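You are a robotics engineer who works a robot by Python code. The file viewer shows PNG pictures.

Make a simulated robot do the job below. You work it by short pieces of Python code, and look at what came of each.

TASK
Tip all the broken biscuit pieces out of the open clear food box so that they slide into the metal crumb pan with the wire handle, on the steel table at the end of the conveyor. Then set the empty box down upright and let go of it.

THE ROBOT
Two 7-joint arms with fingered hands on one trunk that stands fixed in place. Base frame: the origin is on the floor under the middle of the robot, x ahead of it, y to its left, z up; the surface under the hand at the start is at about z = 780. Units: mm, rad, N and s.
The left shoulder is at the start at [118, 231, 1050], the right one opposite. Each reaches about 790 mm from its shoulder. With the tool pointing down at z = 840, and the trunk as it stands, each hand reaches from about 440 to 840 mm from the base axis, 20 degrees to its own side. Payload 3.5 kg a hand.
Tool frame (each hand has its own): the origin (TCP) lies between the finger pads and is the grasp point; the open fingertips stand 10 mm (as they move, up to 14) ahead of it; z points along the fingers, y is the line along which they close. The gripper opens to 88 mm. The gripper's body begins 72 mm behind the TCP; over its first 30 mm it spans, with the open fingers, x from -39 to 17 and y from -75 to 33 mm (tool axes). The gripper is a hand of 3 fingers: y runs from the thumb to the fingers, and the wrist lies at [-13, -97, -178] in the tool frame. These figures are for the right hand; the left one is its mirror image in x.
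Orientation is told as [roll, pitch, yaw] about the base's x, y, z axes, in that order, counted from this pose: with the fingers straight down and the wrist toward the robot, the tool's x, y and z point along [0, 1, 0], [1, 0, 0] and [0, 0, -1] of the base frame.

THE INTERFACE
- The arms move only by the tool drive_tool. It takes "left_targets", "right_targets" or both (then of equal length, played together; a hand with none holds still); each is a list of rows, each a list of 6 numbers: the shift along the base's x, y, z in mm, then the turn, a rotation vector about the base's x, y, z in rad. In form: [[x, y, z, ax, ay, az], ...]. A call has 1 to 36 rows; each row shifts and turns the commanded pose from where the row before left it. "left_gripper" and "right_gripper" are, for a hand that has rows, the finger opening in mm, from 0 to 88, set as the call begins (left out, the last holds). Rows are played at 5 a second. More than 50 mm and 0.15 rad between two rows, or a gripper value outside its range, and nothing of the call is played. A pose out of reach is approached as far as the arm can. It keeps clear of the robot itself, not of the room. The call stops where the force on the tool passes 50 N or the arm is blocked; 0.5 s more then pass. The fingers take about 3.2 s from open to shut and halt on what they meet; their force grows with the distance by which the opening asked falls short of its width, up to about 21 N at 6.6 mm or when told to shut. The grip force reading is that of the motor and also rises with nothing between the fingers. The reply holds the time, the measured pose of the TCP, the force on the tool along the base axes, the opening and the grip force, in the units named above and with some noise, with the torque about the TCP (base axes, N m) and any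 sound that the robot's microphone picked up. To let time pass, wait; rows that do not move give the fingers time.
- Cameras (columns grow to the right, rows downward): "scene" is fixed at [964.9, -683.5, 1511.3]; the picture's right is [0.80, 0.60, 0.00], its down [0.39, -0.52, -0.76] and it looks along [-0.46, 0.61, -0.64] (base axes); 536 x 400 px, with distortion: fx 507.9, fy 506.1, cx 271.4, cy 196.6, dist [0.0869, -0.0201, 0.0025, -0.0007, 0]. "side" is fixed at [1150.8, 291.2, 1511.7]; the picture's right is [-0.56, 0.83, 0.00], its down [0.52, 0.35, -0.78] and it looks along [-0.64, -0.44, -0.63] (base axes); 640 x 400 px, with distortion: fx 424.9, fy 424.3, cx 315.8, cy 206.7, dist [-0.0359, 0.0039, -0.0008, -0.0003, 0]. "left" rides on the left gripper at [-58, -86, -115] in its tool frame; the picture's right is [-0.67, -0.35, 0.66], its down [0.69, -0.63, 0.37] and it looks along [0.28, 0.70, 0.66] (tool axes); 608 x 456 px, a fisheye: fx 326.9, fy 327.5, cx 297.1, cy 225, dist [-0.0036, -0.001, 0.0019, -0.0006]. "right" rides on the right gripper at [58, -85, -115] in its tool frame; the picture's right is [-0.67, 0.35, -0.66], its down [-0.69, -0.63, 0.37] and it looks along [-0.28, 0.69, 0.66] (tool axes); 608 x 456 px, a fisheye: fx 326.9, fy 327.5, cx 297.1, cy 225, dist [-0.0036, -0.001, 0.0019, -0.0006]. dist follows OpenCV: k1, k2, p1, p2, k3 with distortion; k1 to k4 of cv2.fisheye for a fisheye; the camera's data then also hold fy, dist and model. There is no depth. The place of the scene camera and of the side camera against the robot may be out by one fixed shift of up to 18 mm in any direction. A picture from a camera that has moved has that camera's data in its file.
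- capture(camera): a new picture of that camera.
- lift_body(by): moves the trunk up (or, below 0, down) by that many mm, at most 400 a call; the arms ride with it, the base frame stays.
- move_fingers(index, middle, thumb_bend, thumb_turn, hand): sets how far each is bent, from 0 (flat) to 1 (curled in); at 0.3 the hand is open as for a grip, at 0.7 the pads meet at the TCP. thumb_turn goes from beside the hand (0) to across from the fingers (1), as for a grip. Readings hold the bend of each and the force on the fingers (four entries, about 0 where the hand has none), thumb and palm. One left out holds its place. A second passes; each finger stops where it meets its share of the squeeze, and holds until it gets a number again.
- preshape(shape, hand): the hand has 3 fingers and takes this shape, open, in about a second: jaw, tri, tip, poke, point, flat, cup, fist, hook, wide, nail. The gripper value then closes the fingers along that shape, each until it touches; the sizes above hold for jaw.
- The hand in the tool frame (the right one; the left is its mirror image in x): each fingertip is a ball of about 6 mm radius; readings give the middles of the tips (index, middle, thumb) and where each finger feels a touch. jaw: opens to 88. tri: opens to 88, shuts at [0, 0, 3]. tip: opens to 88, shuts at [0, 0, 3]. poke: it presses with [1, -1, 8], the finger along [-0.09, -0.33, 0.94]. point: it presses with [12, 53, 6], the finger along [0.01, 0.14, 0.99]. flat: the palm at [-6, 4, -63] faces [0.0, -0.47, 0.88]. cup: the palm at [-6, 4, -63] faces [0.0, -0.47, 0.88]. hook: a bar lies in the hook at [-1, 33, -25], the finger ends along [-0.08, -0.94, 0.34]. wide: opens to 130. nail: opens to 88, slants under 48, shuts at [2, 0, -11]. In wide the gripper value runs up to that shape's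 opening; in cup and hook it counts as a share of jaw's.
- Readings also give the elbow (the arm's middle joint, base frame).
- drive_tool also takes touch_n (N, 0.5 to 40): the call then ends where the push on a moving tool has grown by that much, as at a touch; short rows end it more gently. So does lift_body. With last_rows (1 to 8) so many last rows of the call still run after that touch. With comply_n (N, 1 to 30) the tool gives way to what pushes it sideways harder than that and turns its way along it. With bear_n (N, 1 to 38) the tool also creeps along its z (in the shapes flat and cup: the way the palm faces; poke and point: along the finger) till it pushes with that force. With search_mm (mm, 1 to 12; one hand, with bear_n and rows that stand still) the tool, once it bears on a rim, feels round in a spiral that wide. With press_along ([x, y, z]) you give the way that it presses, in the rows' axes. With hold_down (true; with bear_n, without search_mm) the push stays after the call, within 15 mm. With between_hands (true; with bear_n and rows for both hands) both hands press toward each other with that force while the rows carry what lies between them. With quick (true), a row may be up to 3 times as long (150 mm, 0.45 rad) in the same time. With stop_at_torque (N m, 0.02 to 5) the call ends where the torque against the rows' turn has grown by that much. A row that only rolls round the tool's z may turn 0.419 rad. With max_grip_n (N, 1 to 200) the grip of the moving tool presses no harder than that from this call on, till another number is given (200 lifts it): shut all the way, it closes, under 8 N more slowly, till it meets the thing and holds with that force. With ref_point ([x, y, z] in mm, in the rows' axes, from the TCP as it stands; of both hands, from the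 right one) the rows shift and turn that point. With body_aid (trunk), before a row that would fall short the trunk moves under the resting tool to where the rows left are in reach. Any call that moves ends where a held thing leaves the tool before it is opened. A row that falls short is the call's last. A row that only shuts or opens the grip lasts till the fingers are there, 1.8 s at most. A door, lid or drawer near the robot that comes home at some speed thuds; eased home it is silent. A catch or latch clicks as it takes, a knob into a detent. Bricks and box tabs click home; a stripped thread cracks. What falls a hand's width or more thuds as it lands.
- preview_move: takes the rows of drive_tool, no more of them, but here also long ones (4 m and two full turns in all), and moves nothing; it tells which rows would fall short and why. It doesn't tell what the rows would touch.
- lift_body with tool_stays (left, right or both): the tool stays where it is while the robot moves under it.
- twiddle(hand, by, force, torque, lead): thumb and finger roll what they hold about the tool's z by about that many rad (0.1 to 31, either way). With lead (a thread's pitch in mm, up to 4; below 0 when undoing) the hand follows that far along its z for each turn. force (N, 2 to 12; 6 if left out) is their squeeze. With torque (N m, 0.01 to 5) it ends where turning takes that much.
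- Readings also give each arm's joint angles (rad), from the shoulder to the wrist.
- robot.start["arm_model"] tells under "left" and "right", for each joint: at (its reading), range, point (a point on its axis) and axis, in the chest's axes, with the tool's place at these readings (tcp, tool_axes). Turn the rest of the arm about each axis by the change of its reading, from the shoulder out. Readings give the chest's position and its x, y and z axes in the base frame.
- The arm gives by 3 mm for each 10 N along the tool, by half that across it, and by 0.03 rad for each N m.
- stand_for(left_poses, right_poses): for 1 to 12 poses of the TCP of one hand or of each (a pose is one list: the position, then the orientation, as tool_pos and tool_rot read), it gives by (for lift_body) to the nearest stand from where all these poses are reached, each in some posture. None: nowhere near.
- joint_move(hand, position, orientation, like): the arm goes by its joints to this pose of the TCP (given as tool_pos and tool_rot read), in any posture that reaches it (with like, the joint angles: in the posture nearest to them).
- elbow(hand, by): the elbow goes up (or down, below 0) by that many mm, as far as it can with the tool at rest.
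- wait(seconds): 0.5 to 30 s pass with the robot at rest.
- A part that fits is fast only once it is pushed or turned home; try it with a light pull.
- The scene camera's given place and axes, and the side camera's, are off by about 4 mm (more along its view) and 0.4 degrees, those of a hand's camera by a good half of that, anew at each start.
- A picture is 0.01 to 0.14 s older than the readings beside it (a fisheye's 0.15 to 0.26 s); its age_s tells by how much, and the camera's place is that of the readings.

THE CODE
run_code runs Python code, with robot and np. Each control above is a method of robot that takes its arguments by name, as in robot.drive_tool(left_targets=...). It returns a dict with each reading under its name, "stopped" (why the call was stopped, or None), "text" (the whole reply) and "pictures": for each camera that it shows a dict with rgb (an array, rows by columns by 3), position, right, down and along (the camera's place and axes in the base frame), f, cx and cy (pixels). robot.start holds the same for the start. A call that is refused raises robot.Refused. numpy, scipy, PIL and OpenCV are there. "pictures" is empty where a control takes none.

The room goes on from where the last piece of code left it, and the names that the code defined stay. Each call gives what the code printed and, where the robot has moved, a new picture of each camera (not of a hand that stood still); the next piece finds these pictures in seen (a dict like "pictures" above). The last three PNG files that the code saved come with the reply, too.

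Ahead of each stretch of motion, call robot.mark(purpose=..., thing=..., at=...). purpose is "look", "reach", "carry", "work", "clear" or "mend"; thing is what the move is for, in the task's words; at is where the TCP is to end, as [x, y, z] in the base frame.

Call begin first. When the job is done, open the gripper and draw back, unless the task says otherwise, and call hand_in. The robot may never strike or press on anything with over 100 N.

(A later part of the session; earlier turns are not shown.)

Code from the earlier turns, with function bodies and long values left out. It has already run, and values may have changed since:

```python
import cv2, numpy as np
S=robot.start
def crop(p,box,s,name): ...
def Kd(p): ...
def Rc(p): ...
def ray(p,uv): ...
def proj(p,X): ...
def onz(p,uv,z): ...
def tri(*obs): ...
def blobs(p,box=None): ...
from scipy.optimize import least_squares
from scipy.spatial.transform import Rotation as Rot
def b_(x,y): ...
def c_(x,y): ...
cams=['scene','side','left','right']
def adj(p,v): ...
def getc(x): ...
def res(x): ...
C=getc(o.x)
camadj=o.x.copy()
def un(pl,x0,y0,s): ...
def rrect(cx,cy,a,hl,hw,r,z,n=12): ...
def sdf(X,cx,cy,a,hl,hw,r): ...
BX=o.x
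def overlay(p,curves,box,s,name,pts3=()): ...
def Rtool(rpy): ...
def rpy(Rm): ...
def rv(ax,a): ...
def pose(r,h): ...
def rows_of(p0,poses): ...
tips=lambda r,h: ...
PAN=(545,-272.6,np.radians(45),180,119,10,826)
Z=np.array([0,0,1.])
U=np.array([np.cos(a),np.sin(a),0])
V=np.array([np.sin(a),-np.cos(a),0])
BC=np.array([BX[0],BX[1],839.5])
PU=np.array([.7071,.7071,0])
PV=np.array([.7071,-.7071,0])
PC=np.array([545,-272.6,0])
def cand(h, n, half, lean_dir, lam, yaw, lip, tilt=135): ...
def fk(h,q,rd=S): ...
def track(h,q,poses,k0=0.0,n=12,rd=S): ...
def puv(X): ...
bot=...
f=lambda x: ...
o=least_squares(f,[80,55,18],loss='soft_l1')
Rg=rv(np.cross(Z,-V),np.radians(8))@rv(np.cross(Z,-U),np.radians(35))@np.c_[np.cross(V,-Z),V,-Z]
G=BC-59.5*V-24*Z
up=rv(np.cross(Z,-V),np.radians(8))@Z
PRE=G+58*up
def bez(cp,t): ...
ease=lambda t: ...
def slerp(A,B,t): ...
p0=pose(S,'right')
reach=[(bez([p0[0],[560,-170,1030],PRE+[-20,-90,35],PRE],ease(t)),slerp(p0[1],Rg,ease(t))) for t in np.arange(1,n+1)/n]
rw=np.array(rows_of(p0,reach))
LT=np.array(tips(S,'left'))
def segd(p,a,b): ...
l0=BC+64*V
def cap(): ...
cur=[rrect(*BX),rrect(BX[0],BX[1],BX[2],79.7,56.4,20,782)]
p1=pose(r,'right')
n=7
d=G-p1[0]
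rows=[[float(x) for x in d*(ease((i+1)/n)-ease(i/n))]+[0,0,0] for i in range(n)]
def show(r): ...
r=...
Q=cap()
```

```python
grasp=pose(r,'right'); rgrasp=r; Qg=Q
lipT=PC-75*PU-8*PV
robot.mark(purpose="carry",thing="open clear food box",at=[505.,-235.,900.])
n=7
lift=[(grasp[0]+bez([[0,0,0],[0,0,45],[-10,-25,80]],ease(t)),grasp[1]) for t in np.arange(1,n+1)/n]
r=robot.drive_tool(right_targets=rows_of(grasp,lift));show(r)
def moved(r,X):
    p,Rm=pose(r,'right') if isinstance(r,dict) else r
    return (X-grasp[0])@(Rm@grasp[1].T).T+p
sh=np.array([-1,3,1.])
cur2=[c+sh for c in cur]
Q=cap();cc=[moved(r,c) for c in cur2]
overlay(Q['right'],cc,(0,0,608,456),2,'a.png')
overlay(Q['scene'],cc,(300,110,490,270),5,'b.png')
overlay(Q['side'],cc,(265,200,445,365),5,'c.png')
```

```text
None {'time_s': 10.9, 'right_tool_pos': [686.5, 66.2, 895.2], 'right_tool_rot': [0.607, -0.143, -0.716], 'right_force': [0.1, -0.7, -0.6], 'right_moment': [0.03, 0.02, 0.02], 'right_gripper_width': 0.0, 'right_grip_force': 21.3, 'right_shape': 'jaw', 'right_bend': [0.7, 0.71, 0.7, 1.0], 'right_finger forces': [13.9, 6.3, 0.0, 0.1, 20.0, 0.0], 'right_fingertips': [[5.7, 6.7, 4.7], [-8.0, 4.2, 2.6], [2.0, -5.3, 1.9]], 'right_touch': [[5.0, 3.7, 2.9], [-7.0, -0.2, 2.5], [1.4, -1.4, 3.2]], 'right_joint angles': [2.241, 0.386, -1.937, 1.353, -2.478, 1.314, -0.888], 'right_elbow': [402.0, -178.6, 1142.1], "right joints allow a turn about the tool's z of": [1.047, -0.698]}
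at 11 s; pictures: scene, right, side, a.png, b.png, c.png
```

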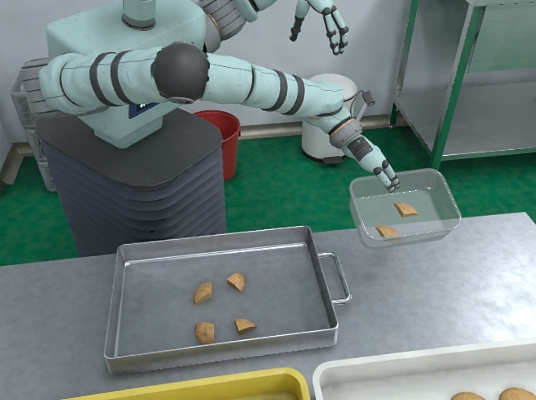

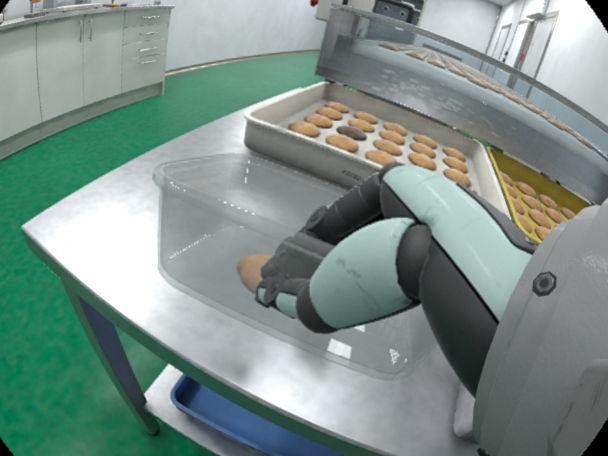

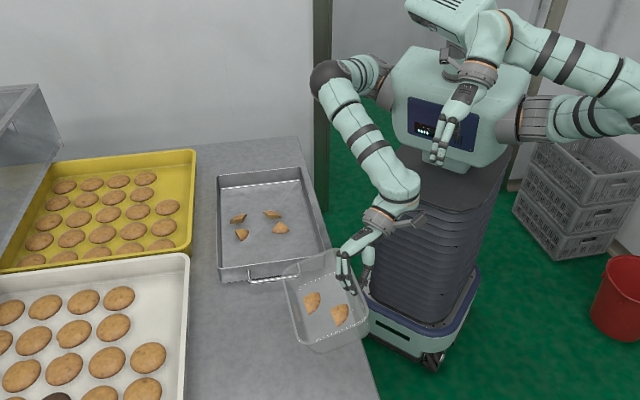

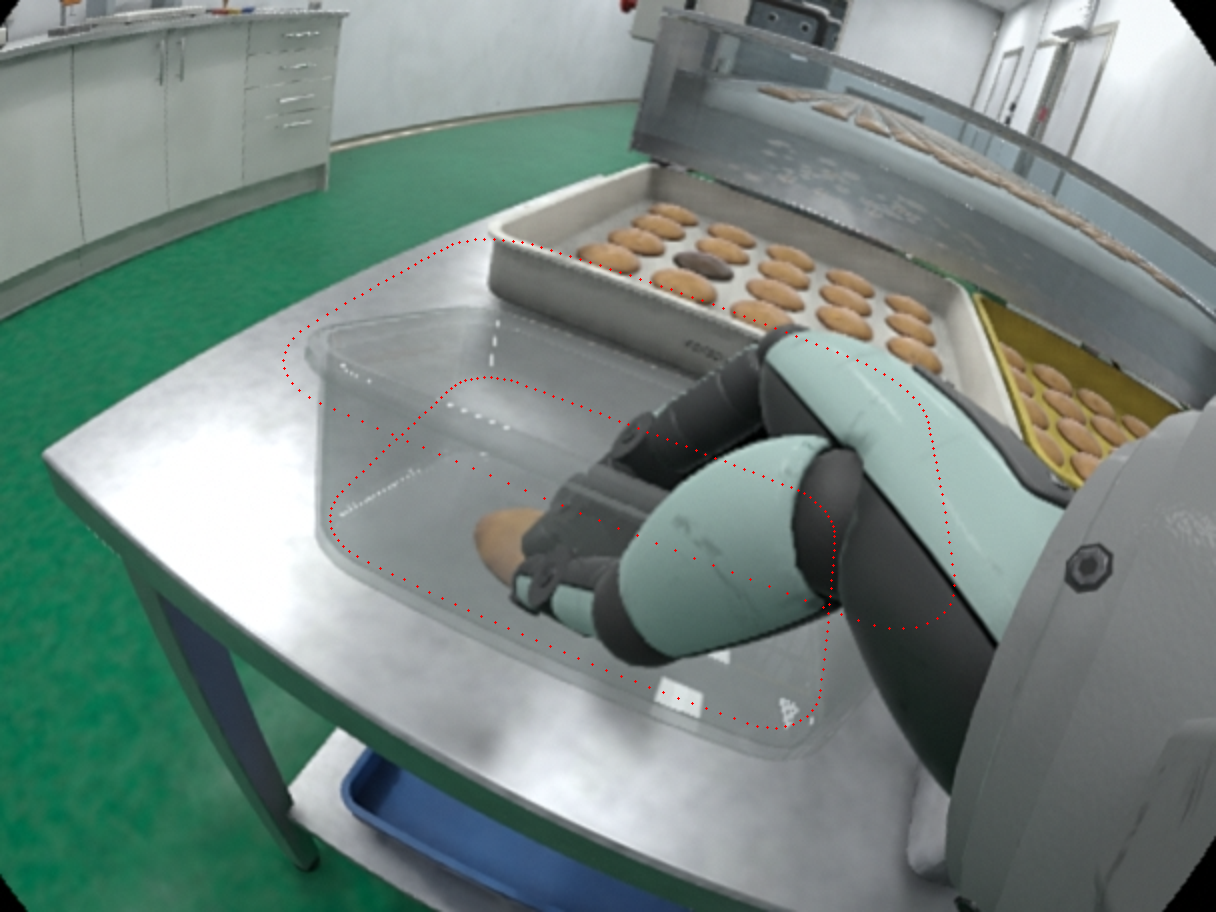

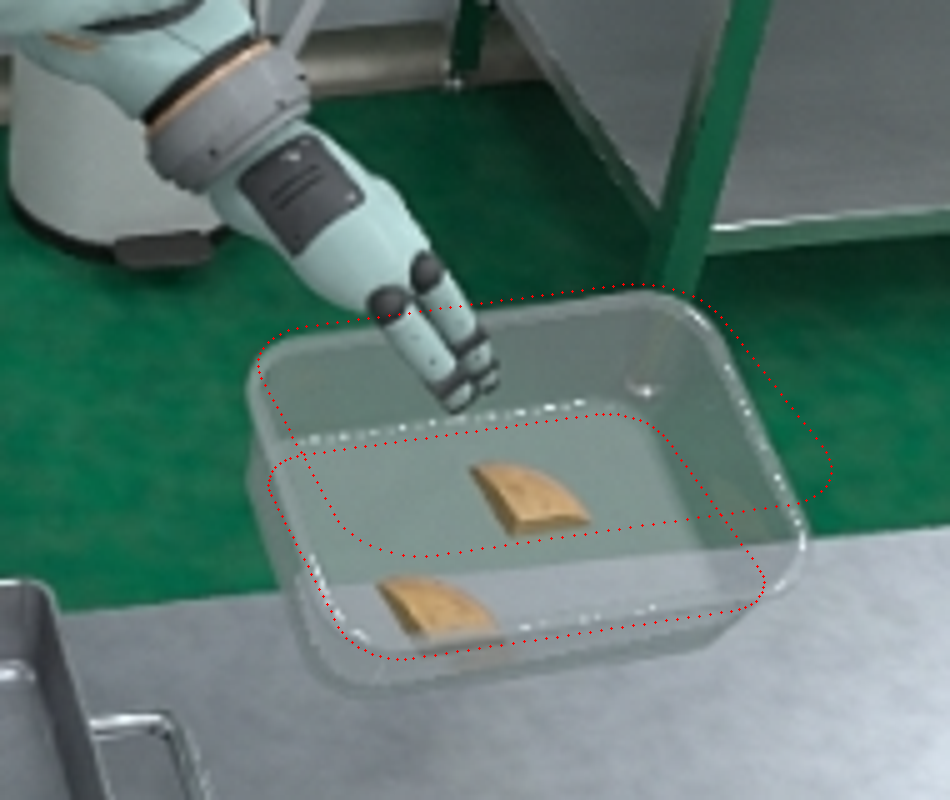

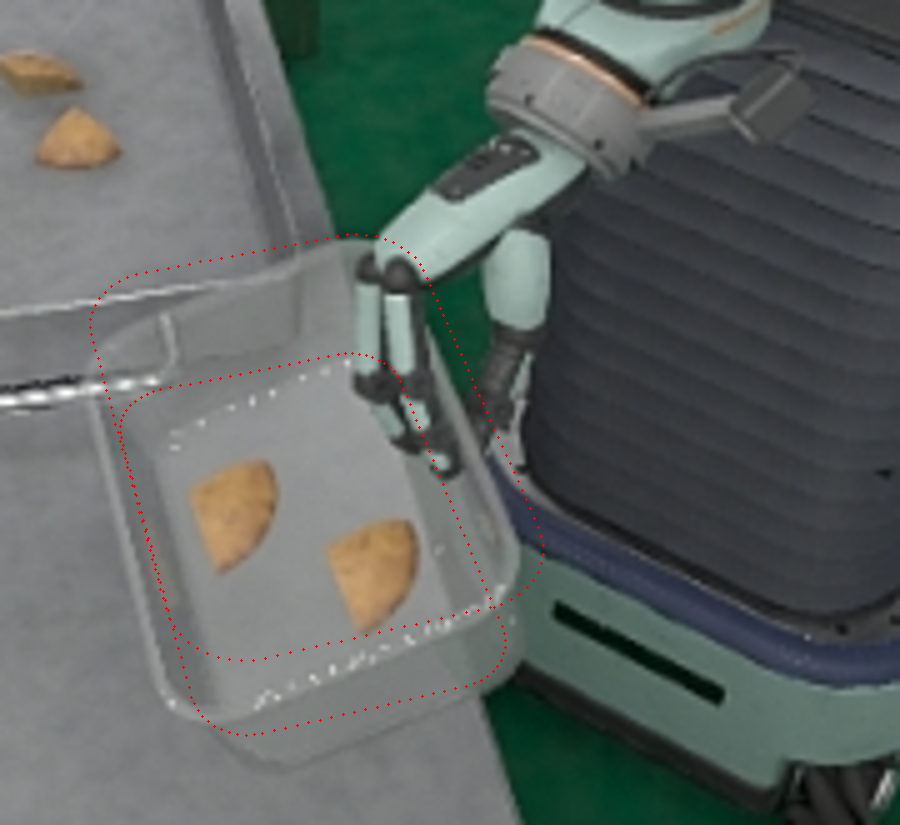

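```python
# box model in own frame: x=u, y=-v, origin at the rim centre
RIM=rrect(0,0,0,89.5,64.5,25,0); BOT=rrect(0,0,0,80,56.4,20,-58)
B0=(BC+sh,np.c_[U,-V,Z])
def toW(B,X): return np.atleast_2d(X)@B[1].T+B[0]
def curved(q,uv):
    a=q;b=np.roll(q,-1,0);d=b-a;t=np.clip(((uv-a)*d).sum(1)/np.maximum((d*d).sum(1),1e-9),0,1)
    e=uv-a-t[:,None]*d;n=np.linalg.norm(e,axis=1);i=n.argmin();return n[i]*np.sign(d[i,0]*e[i,1]-d[i,1]*e[i,0])
def boxpose(T,x):
    # x: turn about (U,V,Z) at the pinch and shift, in the grasp's frame
    M=Rot.from_rotvec(x[0]*U+x[1]*V+x[2]*Z).as_matrix()
    pb=M@(B0[0]-grasp[0])+x[3]*U+x[4]*V+x[5]*Z; H=T[1]@grasp[1].T
    return T[0]+H@pb,H@M@B0[1]
def fitbox(r,Q,rimp,botp={},x0=None):
    T=pose(r,'right')
    def f(x):
        B=boxpose(T,x);o=[]
        for mod,dd in((RIM,rimp),(BOT,botp)):
            for c,l in dd.items():
                q=proj(Q[c],toW(B,mod));o+=[curved(q,np.array(uv))/(3 if c=='right' else 1) for uv in l]
        return np.r_[o,x[3:]/3]
    o=least_squares(f,np.array([-.3,0,0,0,0,0.]) if x0 is None else x0,loss='soft_l1',x_scale=[.01]*3+[1]*3)
    print('deg',np.degrees(o.x[:3]),'shift',o.x[3:],'rms',np.sqrt(np.mean(o.fun**2)));return o.x
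xs=fitbox(r,Q,{'scene':un([(253,385),(290,345),(550,307),(650,297),(705,325),(750,420),(800,530),(770,592),(650,610),(520,630),(380,645),(320,580),(280,470)],300,110,5),
'side':un([(92,380),(130,328),(250,278),(350,245),(470,450),(512,560),(480,612),(380,655),(260,700),(175,710),(135,580),(110,470)],265,200,5),
'right':un([(315,350),(400,315),(480,308),(600,350),(680,385),(400,392),(500,435),(570,465)],0,0,2)},
{'right':un([(325,530),(450,615),(600,690),(760,755)],0,0,2),'scene':un([(400,692),(550,672),(680,652)],300,110,5),'side':un([(300,765),(400,730),(480,695)],265,200,5)},x0=np.array([.3,0,0,0,0,0.]))
B=boxpose(pose(r,'right'),xs);print(B,toW(B,BOT)[:,2].min(),toW(B,RIM)[:,2].min(),np.cross(Z,V)@U)
```

```text
deg [18.08  0.86 -1.28] shift [-0.31  1.43  0.56] rms 0.7377909369060723
(array([735.04,  23.69, 903.26]), array([[ 0.68, -0.7 ,  0.22],
       [ 0.73,  0.64, -0.22],
       [ 0.01,  0.31,  0.95]])) 829.8194765094062 882.3287883318218 1.0
at 11 s; pictures: none, as the robot has not moved
```

```python
LIP=np.array([0,-64.5,0.])
def rel(x):
    B=boxpose(grasp,x); return B[1].T@(grasp[0]-B[0]), B[1].T@grasp[1]
def Bat(lip,yaw,th):
    Rb=rv(Z,np.radians(yaw))@rv(U,np.radians(th))@B0[1]; return np.array(lip)-Rb@LIP,Rb
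def Tfor(B,x):
    a,b=rel(x); return B[0]+B[1]@a,B[1]@b
HULL=np.vstack([rrect(0,0,0,91-11*s,66-9.6*s,25-5*s,-58*s) for s in np.linspace(0,1,9)])
PW=np.vstack([rrect(*PAN[:6],z) for z in np.linspace(783,827,10)]+[np.array([PC+u*PU+v*PV+818*Z for u in np.linspace(180,220,6) for v in np.linspace(-55,55,12)])])
from scipy.spatial import cKDTree
KT=cKDTree(PW)
def clear(T,x):
    W=toW(boxpose(T,x),HULL); return round(KT.query(W)[0].min()),round(W[:,2].min())
YAW=-52; lipT=PC-80*PU
T1=pose(r,'right')
T2=Tfor(Bat(lipT+897*Z,YAW,22),xs)
n=20
carry=[(bez([T1[0],T1[0]+[-15,-45,50],T2[0]+[70,90,15],T2[0]],ease(t)),slerp(T1[1],T2[1],ease(t))) for t in np.arange(1,n+1)/n]
from scipy.interpolate import PchipInterpolator
zl=PchipInterpolator([22,45,70,88,105,125,150],[897,872,838,816,809,809,812])
pourT=lambda th,x:Tfor(Bat(lipT+float(zl(th))*Z,YAW,th),x)
print([clear(T,xs) for T in carry])
ths=[35,50,65,75,85,95,105,115,125,135,145]
print([(th,clear(pourT(th,xs),xs),clear(pourT(th,xs),xs*0)) for th in ths])
rw=np.array(rows_of(T1,carry));print(np.linalg.norm(rw[:,:3],axis=1).max(),np.linalg.norm(rw[:,3:],axis=1).max())
al=carry+[pourT(th,xs) for th in ths]
print(robot.preview_move(right_targets=rows_of(T1,al))['text'])
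tr=track('right',r['right_joint angles'],al,0.02,n=3)
print([round(min(segd(t,ps[i],ps[i+1]) for t in LT for i in (3,4,5))) for q,ps,e in tr[:12]])
print([round(min(np.linalg.norm(p+Rm@[58,-85,-115]-t) for t in LT)) for p,Rm in carry[:12]])
for q,pp,e in tr[-13:]: print(q,'el',pp[3].round(),'w',puv(pp[5]),round(e,1))
print(T2[0],pourT(125,xs)[0])
```

```text
[(48, 831), (45, 834), (41, 838), (36, 843), (33, 848), (35, 852), (32, 856), (33, 859), (35, 861), (36, 862), (36, 861), (40, 860), (53, 858), (50, 856), (47, 853), (44, 851), (41, 849), (39, 848), (38, 847), (37, 846)]
[(35, (33, 841), (59, 868)), (50, (28, 835), (54, 855)), (65, (23, 828), (47, 840)), (75, (22, 824), (40, 830)), (85, (22, 817), (26, 821)), (95, (25, 810), (18, 818)), (105, (31, 808), (14, 812)), (115, (31, 808), (10, 805)), (125, (27, 808), (6, 798)), (135, (21, 809), (2, 792)), (145, (15, 810), (2, 788))]
28.94691571991396 0.0661044823454977
every row is in reach
right fingertips at the last pose, as now bent (base frame): [[489.0, -413.0, 899.0], [477.0, -408.0, 904.0], [484.0, -418.0, 909.0]]
[95, 92, 88, 85, 83, 83, 87, 95, 107, 122, 132, 143]
[120, 117, 114, 109, 104, 98, 92, 90, 91, 99, 111, 128]
[ 2.54  0.86 -2.18  2.25 -2.32  1.94 -0.3 ] el [ 342. -303. 1241.] w [  15. -239. 1050.] 0.0
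[ 2.54  0.87 -2.18  2.26 -2.32  1.94 -0.3 ] el [ 342. -304. 1241.] w [  14. -238. 1050.] 0.0
[ 2.53  1.11 -2.11  2.32 -2.31  1.83 -0.29] el [ 316. -370. 1233.] w [ -16. -211. 1084.] 0.0
[ 2.47  1.4  -2.    2.38 -2.27  1.68 -0.32] el [ 274. -442. 1203.] w [ -60. -173. 1108.] 0.0
[ 2.34  1.69 -1.89  2.4  -2.17  1.46 -0.37] el [ 219. -494. 1162.] w [-110. -128. 1112.] 0.0
[ 2.22  1.85 -1.82  2.38 -2.03  1.26 -0.43] el [ 178. -515. 1140.] w [-145.  -96. 1105.] 0.0
[ 2.11  1.98 -1.79  2.34 -1.83  1.04 -0.54] el [ 142. -524. 1126.] w [-181.  -65. 1091.] 0.0
[ 2.03  2.07 -1.8   2.26 -1.53  0.85 -0.74] el [ 114. -526. 1120.] w [-216.  -33. 1075.] 0.0
[ 1.98  2.13 -1.87  2.17 -1.15  0.75 -1.06] el [  98. -526. 1117.] w [-249.   -4. 1054.] 0.0
[ 1.99  2.14 -1.98  2.06 -0.75  0.76 -1.44] el [  92. -527. 1112.] w [-279.   23. 1029.] 0.0
[ 2.01  2.12 -2.13  1.94 -0.41  0.86 -1.8 ] el [  97. -528. 1109.] w [-306.   47.  997.] 0.0
[ 1.97  2.05 -2.25  1.81 -0.12  1.03 -2.13] el [ 116. -529. 1110.] w [-328.   67.  960.] 0.0
[ 1.84  1.93 -2.3   1.69  0.1   1.29 -2.42] el [ 148. -528. 1109.] w [-345.   82.  920.] 0.0
[ 493.74 -204.57  917.41] [ 483.94 -376.93  925.91]
at 11 s; pictures: scene, side
```

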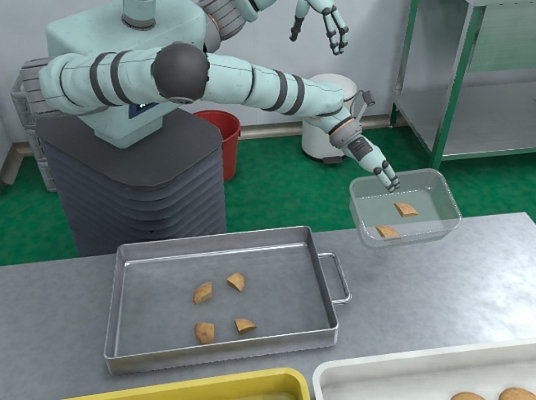

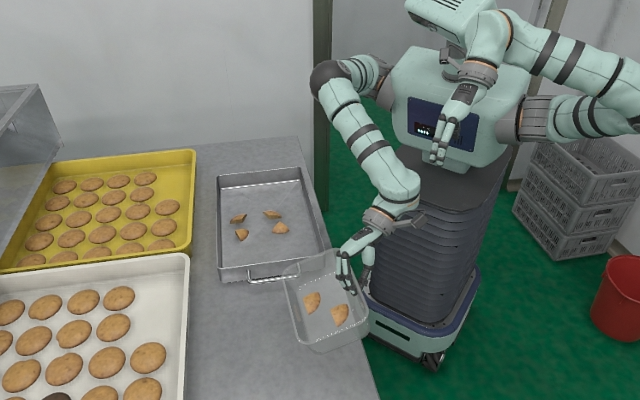

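```python
robot.mark(purpose="carry",thing="open clear food box",at=[float(x) for x in T2[0]])
r=robot.drive_tool(right_targets=rows_of(T1,carry));show(r)
if r['stopped'] is None and np.linalg.norm(pose(r,'right')[0]-T2[0])<8 and r['right_finger forces'][4]>12:
    n=16
    ps=[pourT(22+(85-22)*ease(t),xs) for t in np.arange(1,n+1)/n]
    robot.mark(purpose="work",thing="tip the broken biscuit pieces out of the box into the metal crumb pan",at=[float(x) for x in ps[-1][0]])
    r=robot.drive_tool(right_targets=rows_of(T2,ps));show(r);cmd=ps[-1];print(cmd[0],rpy(cmd[1]))
def look(r,x):
    Q=cap();B=boxpose(pose(r,'right'),x);cc=[toW(B,RIM),toW(B,BOT)]
    overlay(Q['right'],cc+[rrect(*PAN)],(0,0,608,456),2,'a.png')
    overlay(Q['scene'],cc,(70,190,300,390),5,'b.png')
    overlay(Q['side'],cc,(195,120,345,290),6,'c.png')
    return Q
Q=look(r,xs)
```

```text
None {'time_s': 16.1, 'right_tool_pos': [493.9, -206.5, 916.2], 'right_tool_rot': [0.6, -0.075, -1.599], 'right_force': [0.4, 0.3, -0.1], 'right_moment': [0.08, -0.02, 0.02], 'right_gripper_width': 0.0, 'right_grip_force': 21.1, 'right_shape': 'jaw', 'right_bend': [0.7, 0.71, 0.71, 1.0], 'right_finger forces': [14.0, 6.9, 0.1, 0.0, 20.5, 0.0], 'right_fingertips': [[5.7, 6.7, 4.7], [-8.0, 4.2, 2.6], [1.4, -4.8, 2.1]], 'right_touch': [[5.0, 2.7, 2.5], [-6.5, 0.5, 1.3], [-0.5, -0.9, 3.1]], 'right_joint angles': [2.522, 0.906, -2.142, 2.285, -2.367, 2.007, -0.328], 'right_elbow': [341.3, -312.0, 1235.6], "right joints allow a turn about the tool's z of": [3.491, -0.698]}
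None {'time_s': 19.8, 'right_tool_pos': [489.2, -293.0, 938.4], 'right_tool_rot': [0.645, 1.022, -1.571], 'right_force': [0.4, 0.3, 0.1], 'right_moment': [0.01, 0.02, 0.01], 'right_gripper_width': 0.0, 'right_grip_force': 20.9, 'right_shape': 'jaw', 'right_bend': [0.7, 0.7, 0.71, 1.0], 'right_finger forces': [12.5, 6.9, 0.0, 0.0, 18.4, 0.0], 'right_fingertips': [[6.0, 4.7, 3.2], [-9.1, 5.0, 3.6], [0.0, -5.0, 2.3]], 'right_touch': [[5.6, 0.7, 2.9], [-9.2, 1.7, 3.4], [-0.5, -2.1, 3.4]], 'right_joint angles': [2.293, 2.007, -1.953, 2.342, -1.841, 1.077, -0.564], 'right_elbow': [136.2, -524.0, 1117.0], "right joints allow a turn about the tool's z of": [4.712, -0.524]}
[ 488.84 -290.71  938.75] [ 0.65  1.02 -1.57]
at 20 s; pictures: scene, right, side, a.png, b.png, c.png
```

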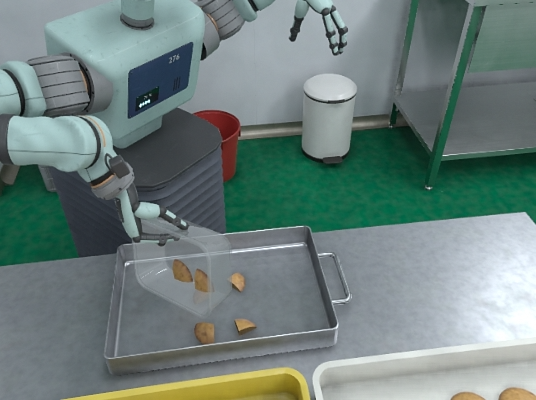

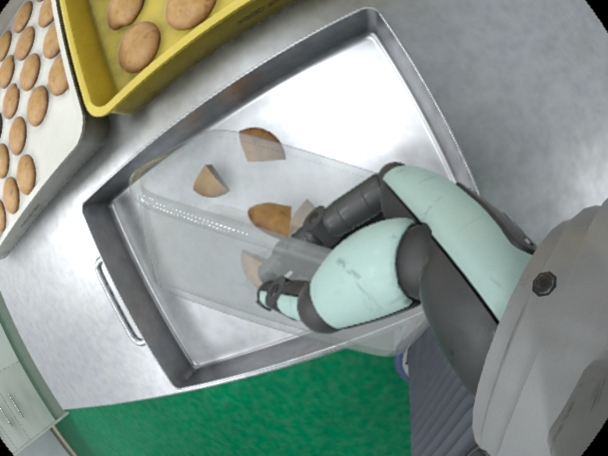

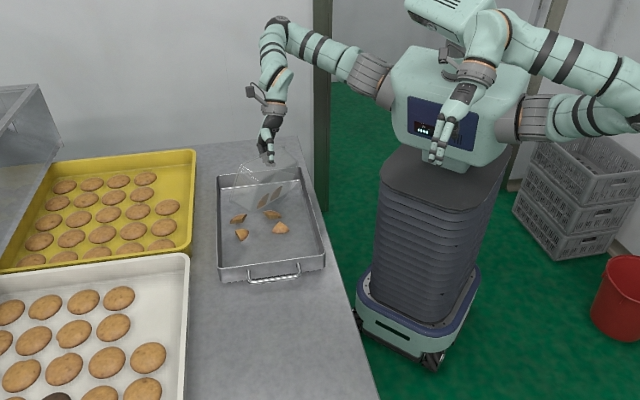

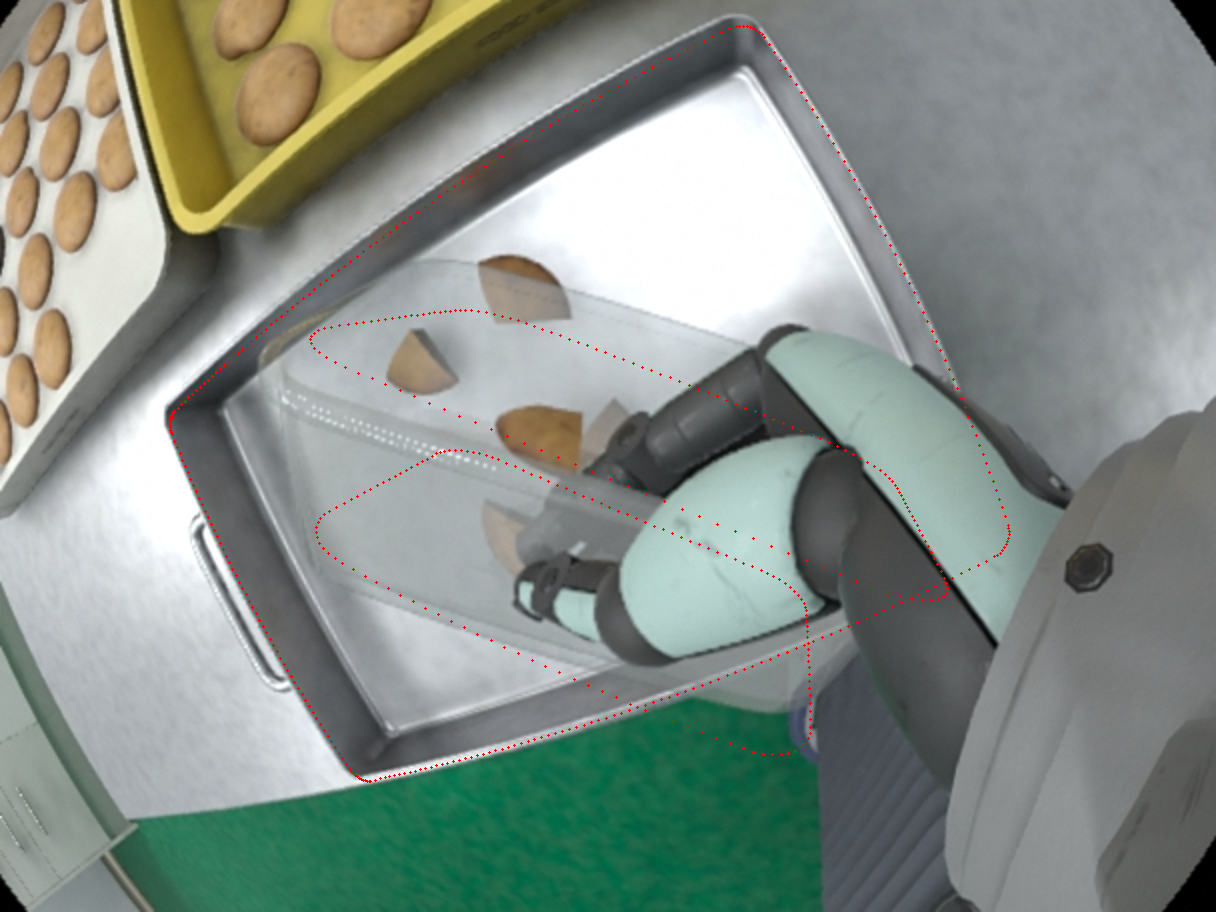

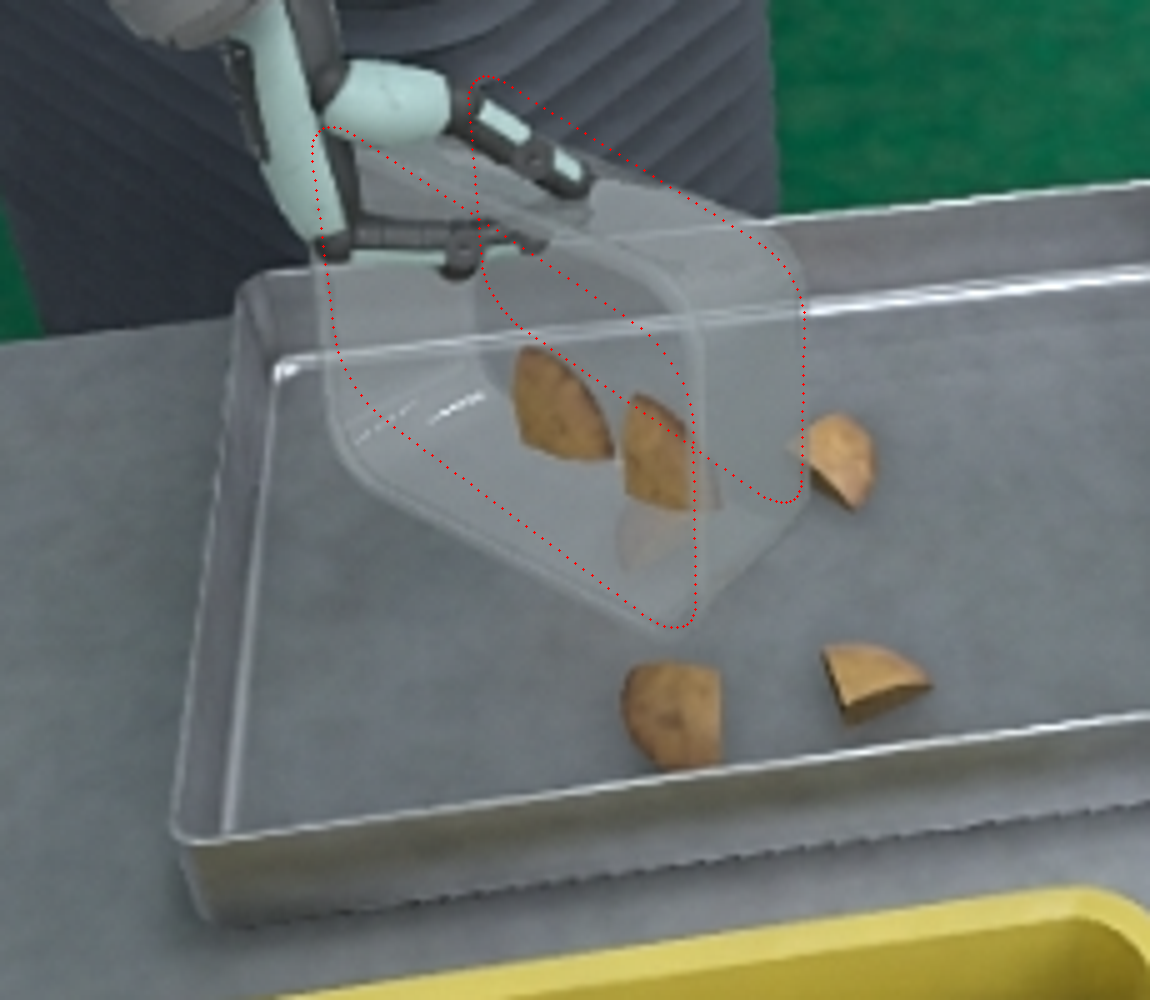

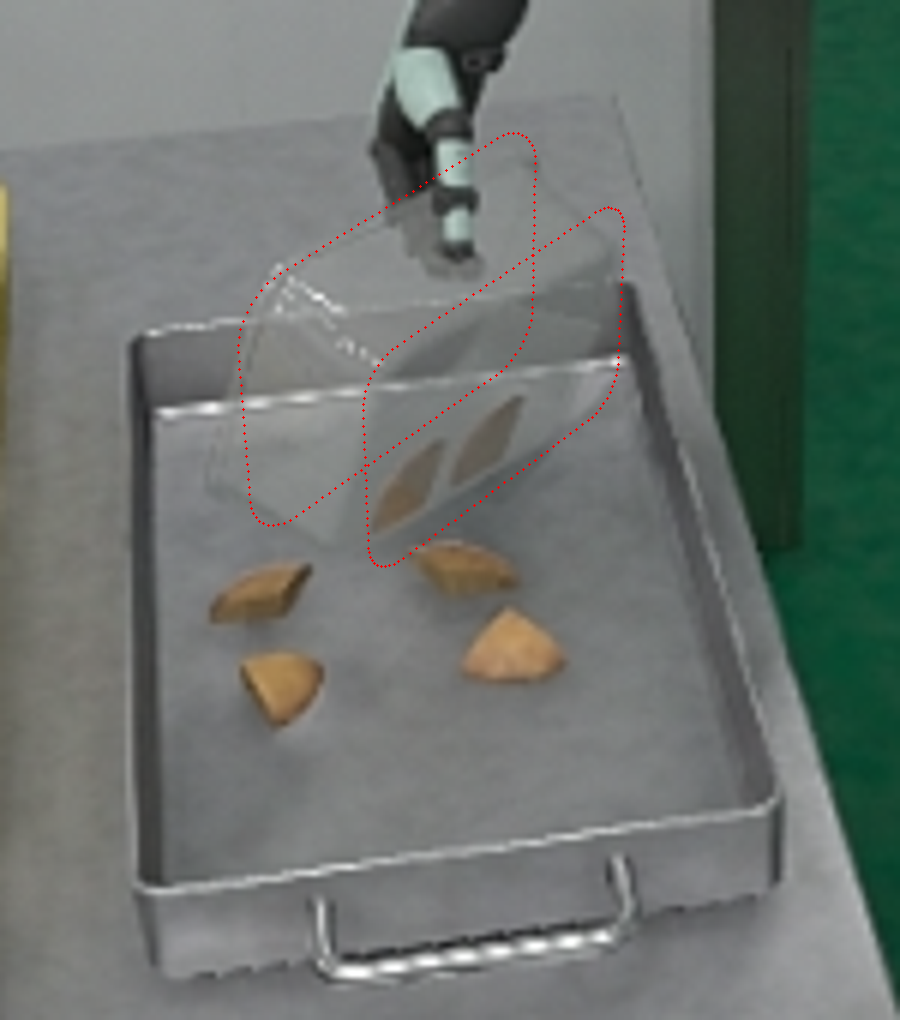

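```python
x2=fitbox(r,Q,{'scene':un([(322,290),(330,400),(365,480),(500,552),(620,615),(675,635),(702,500),(702,360),(660,270),(600,238),(420,155)],70,190,5),
'side':un([(278,270),(245,320),(222,420),(212,485),(400,205),(515,162)],195,120,6),
'right':un([(265,355),(330,310),(430,262),(600,302),(720,345),(300,385),(400,420),(500,453),(600,487)],0,0,2)},
{'right':un([(330,575),(450,625),(560,660),(760,708)],0,0,2),'scene':un([(808,300),(808,480),(760,222),(670,183)],70,190,5),'side':un([(615,260),(590,390),(500,470)],195,120,6)},x0=np.array([.05,0,0,0,0,0.]))
T3=pose(r,'right');B=boxpose(T3,x2);print(puv(toW(B,LIP)[0]),B[1],np.degrees(np.arccos(B[1][2,2])),clear(T3,x2))
Q=look(r,x2)
```

```text
deg [9.08 0.89 8.8 ] shift [-1.8   1.84 -0.95] rms 1.4766687110598933
[-80.  28. 826.] [[ 0.99 -0.16 -0.04]
 [-0.    0.25 -0.97]
 [ 0.17  0.96  0.24]] 76.0014874960144 (38, 810)
at 20 s; pictures: a.png, b.png, c.png
```

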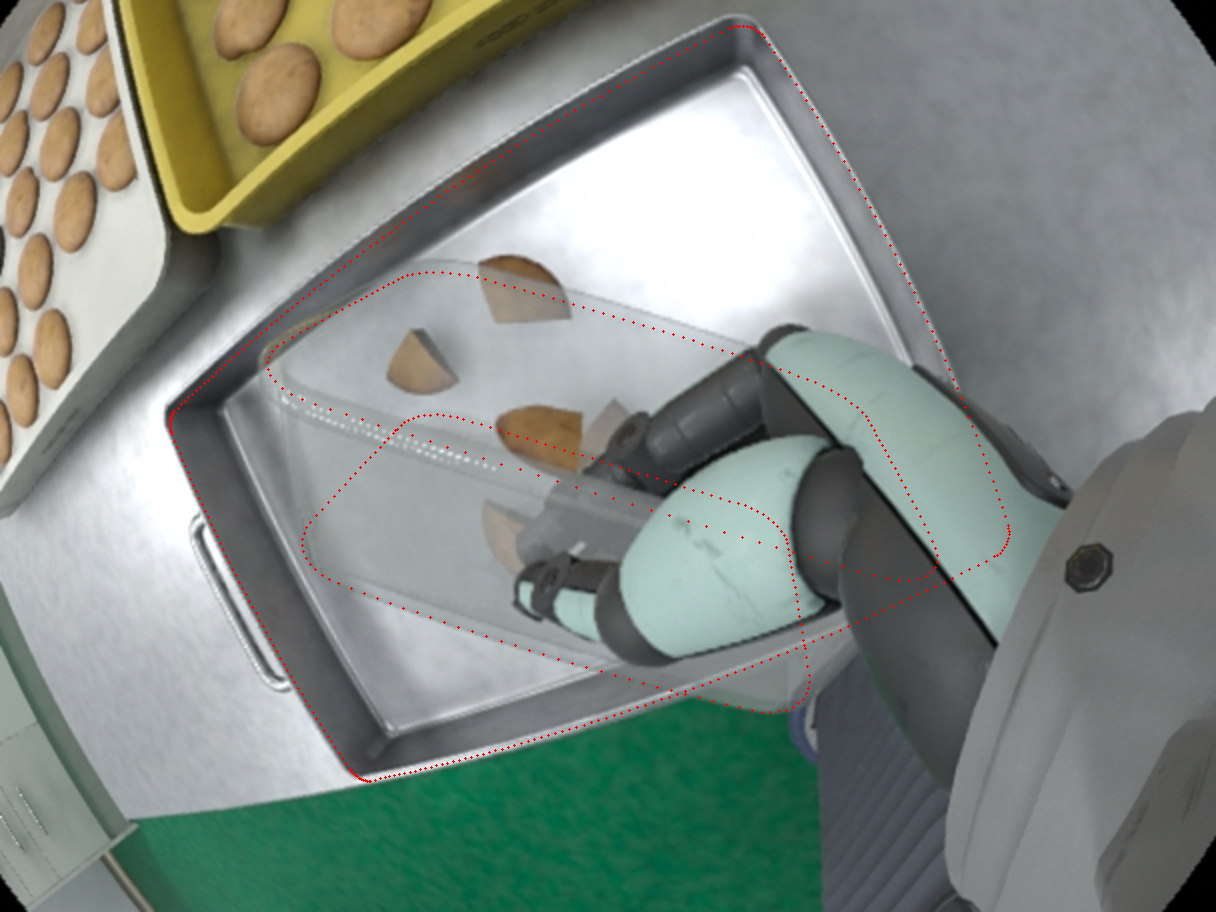

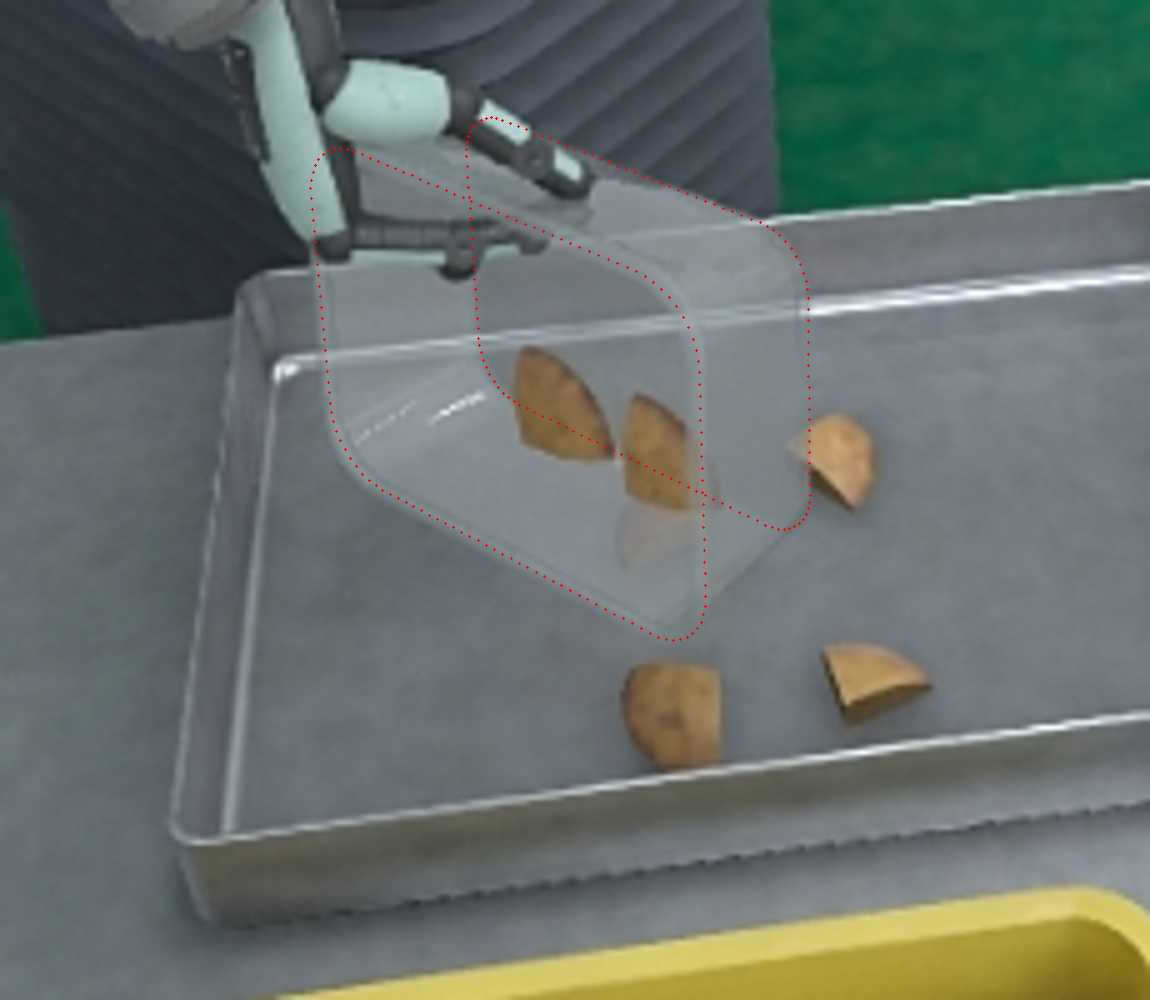

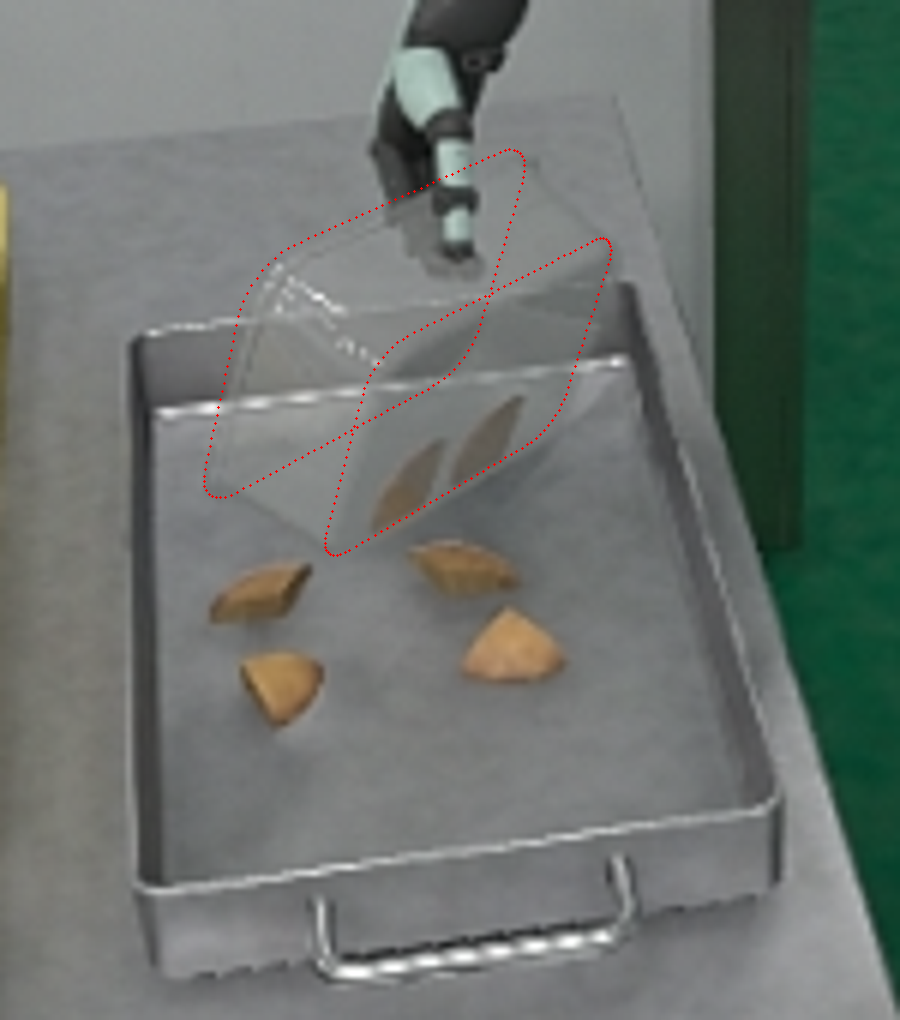

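```python
x3=np.r_[np.radians([4,1,14]),x2[3:]]
B3=boxpose(T3,x2); lip3=toW(B3,LIP)[0]
lipE=PC-80*PU+12*PV+810*Z
def pour2(s,thE=125,yaw=-50):
    BE=Bat(lipE,yaw,thE); Rb=slerp(B3[1],BE[1],s)
    k=ease(min(1,s/0.55)); lip=lip3+(lipE-lip3)*k+Z*4*np.sin(np.pi*min(s,1))
    x=x2+(x3-x2)*s
    return Tfor((lip-Rb@LIP,Rb),x),x
n=18
pp=[pour2(ease(t)) for t in np.arange(1,n+1)/n]
print([clear(T,x) for T,x in pp]);print([clear(T,x2) for T,x in pp]);print([clear(T,x2+2*(x-x2)) for T,x in pp])
ps=[T for T,x in pp];ext=[pour2(s)[0] for s in (1.15,1.3,1.45)]
print(robot.preview_move(right_targets=rows_of(T3,ps+ext))['text'])
for q,p_,e in track('right',r['right_joint angles'],ps+ext,0.02,n=3)[1::2]: print(q,'el',p_[3].round(),'w',puv(p_[5]),round(e,1))
rw=np.array(rows_of(T3,ps));print(np.linalg.norm(rw[:,:3],axis=1).max(),np.linalg.norm(rw[:,3:],axis=1).max())
```

```text
[(38, 811), (38, 812), (38, 814), (38, 814), (37, 813), (36, 812), (35, 810), (34, 808), (33, 807), (32, 808), (31, 808), (30, 809), (29, 809), (28, 809), (27, 809), (26, 809), (26, 809), (25, 809)]
[(38, 811), (38, 812), (38, 815), (38, 814), (37, 814), (37, 812), (35, 811), (34, 810), (34, 810), (33, 811), (32, 813), (31, 812), (30, 811), (29, 810), (29, 809), (28, 809), (28, 809), (27, 808)]
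[(38, 811), (38, 812), (38, 814), (37, 814), (37, 813), (36, 811), (35, 809), (34, 807), (33, 805), (32, 805), (31, 804), (29, 804), (26, 803), (24, 802), (22, 801), (20, 801), (19, 800), (19, 800)]
every row is in reach
right fingertips at the last pose, as now bent (base frame): [[509.0, -423.0, 894.0], [497.0, -419.0, 903.0], [506.0, -429.0, 903.0]]
[ 2.13  2.   -1.81  2.31 -1.76  1.02 -0.6 ] el [ 137. -525. 1125.] w [-187.  -55. 1092.] 0.0
[ 2.    2.03 -1.71  2.26 -1.58  0.97 -0.71] el [ 128. -525. 1125.] w [-199.  -38. 1091.] 0.0
[ 1.9   2.06 -1.66  2.19 -1.33  0.91 -0.89] el [ 119. -525. 1126.] w [-217.  -15. 1083.] 0.0
[ 1.81  2.07 -1.67  2.1  -1.03  0.89 -1.14] el [ 114. -525. 1127.] w [-238.   12. 1068.] 0.0
[ 1.74  2.05 -1.69  1.98 -0.74  0.96 -1.41] el [ 119. -525. 1126.] w [-258.   42. 1049.] 0.0
[ 1.65  2.01 -1.7   1.85 -0.53  1.09 -1.65] el [ 131. -525. 1124.] w [-276.   72. 1027.] 0.0
[ 1.55  1.96 -1.68  1.74 -0.39  1.23 -1.82] el [ 145. -526. 1119.] w [-288.   95. 1005.] 0.0
[ 1.45  1.92 -1.64  1.66 -0.33  1.34 -1.91] el [ 157. -526. 1113.] w [-296.  109.  987.] 0.0
[ 1.38  1.9  -1.59  1.63 -0.3   1.38 -1.95] el [ 161. -526. 1110.] w [-299.  114.  980.] 0.0
[ 1.2   1.72 -1.57  1.35 -0.23  1.78 -2.17] el [ 198. -526. 1071.] w [-317.  151.  916.] 0.0
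8.955765862840689 0.08118002280058846
at 20 s; pictures: scene, side
```

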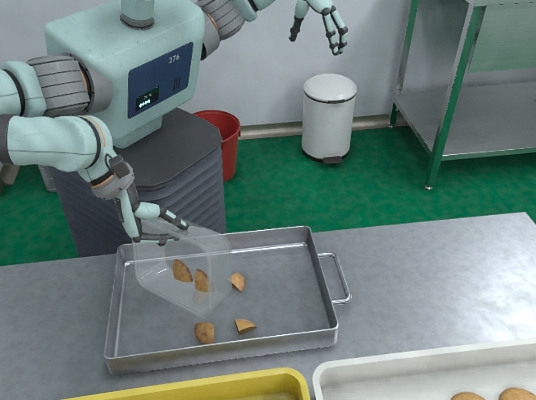

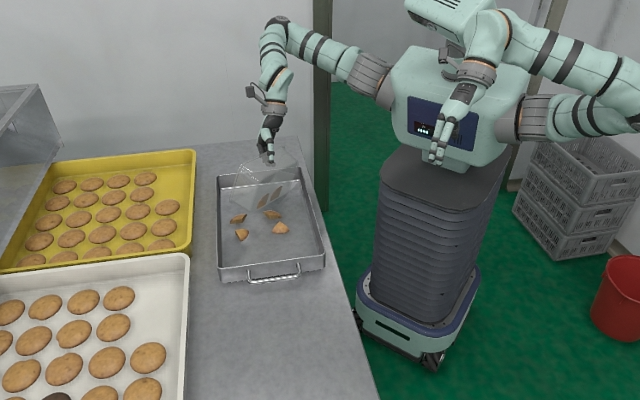

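```python
robot.mark(purpose="work",thing="tip the broken biscuit pieces out of the box into the metal crumb pan",at=[float(x) for x in ps[-1][0]])
r=robot.drive_tool(right_targets=rows_of(T3,ps));show(r);print(ps[-1][0],rpy(ps[-1][1]))
Q=look(r,x3)
```

```text
None {'time_s': 24.7, 'right_tool_pos': [496.3, -387.5, 926.2], 'right_tool_rot': [-2.075, 1.118, 2.112], 'right_force': [0.9, -0.3, -0.5], 'right_moment': [-0.05, -0.04, -0.04], 'right_gripper_width': 0.0, 'right_grip_force': 21.6, 'right_shape': 'jaw', 'right_bend': [0.71, 0.7, 0.7, 1.0], 'right_finger forces': [12.2, 7.4, 0.0, 0.0, 18.6, 0.0], 'right_fingertips': [[4.9, 3.3, 2.9], [-9.7, 3.4, 2.9], [1.4, -6.1, 1.6]], 'right_touch': [[6.0, 0.0, 3.3], [-10.6, 0.7, 3.4], [1.4, -2.4, 2.3]], 'right_joint angles': [2.086, 1.915, -2.307, 1.628, -0.33, 1.377, -1.953], 'right_elbow': [157.3, -522.2, 1116.4], "right joints allow a turn about the tool's z of": [4.887, -1.047]}
[ 496.   -387.17  926.06] [-2.09  1.12  2.11]
at 25 s; pictures: scene, right, side, a.png, b.png, c.png
```

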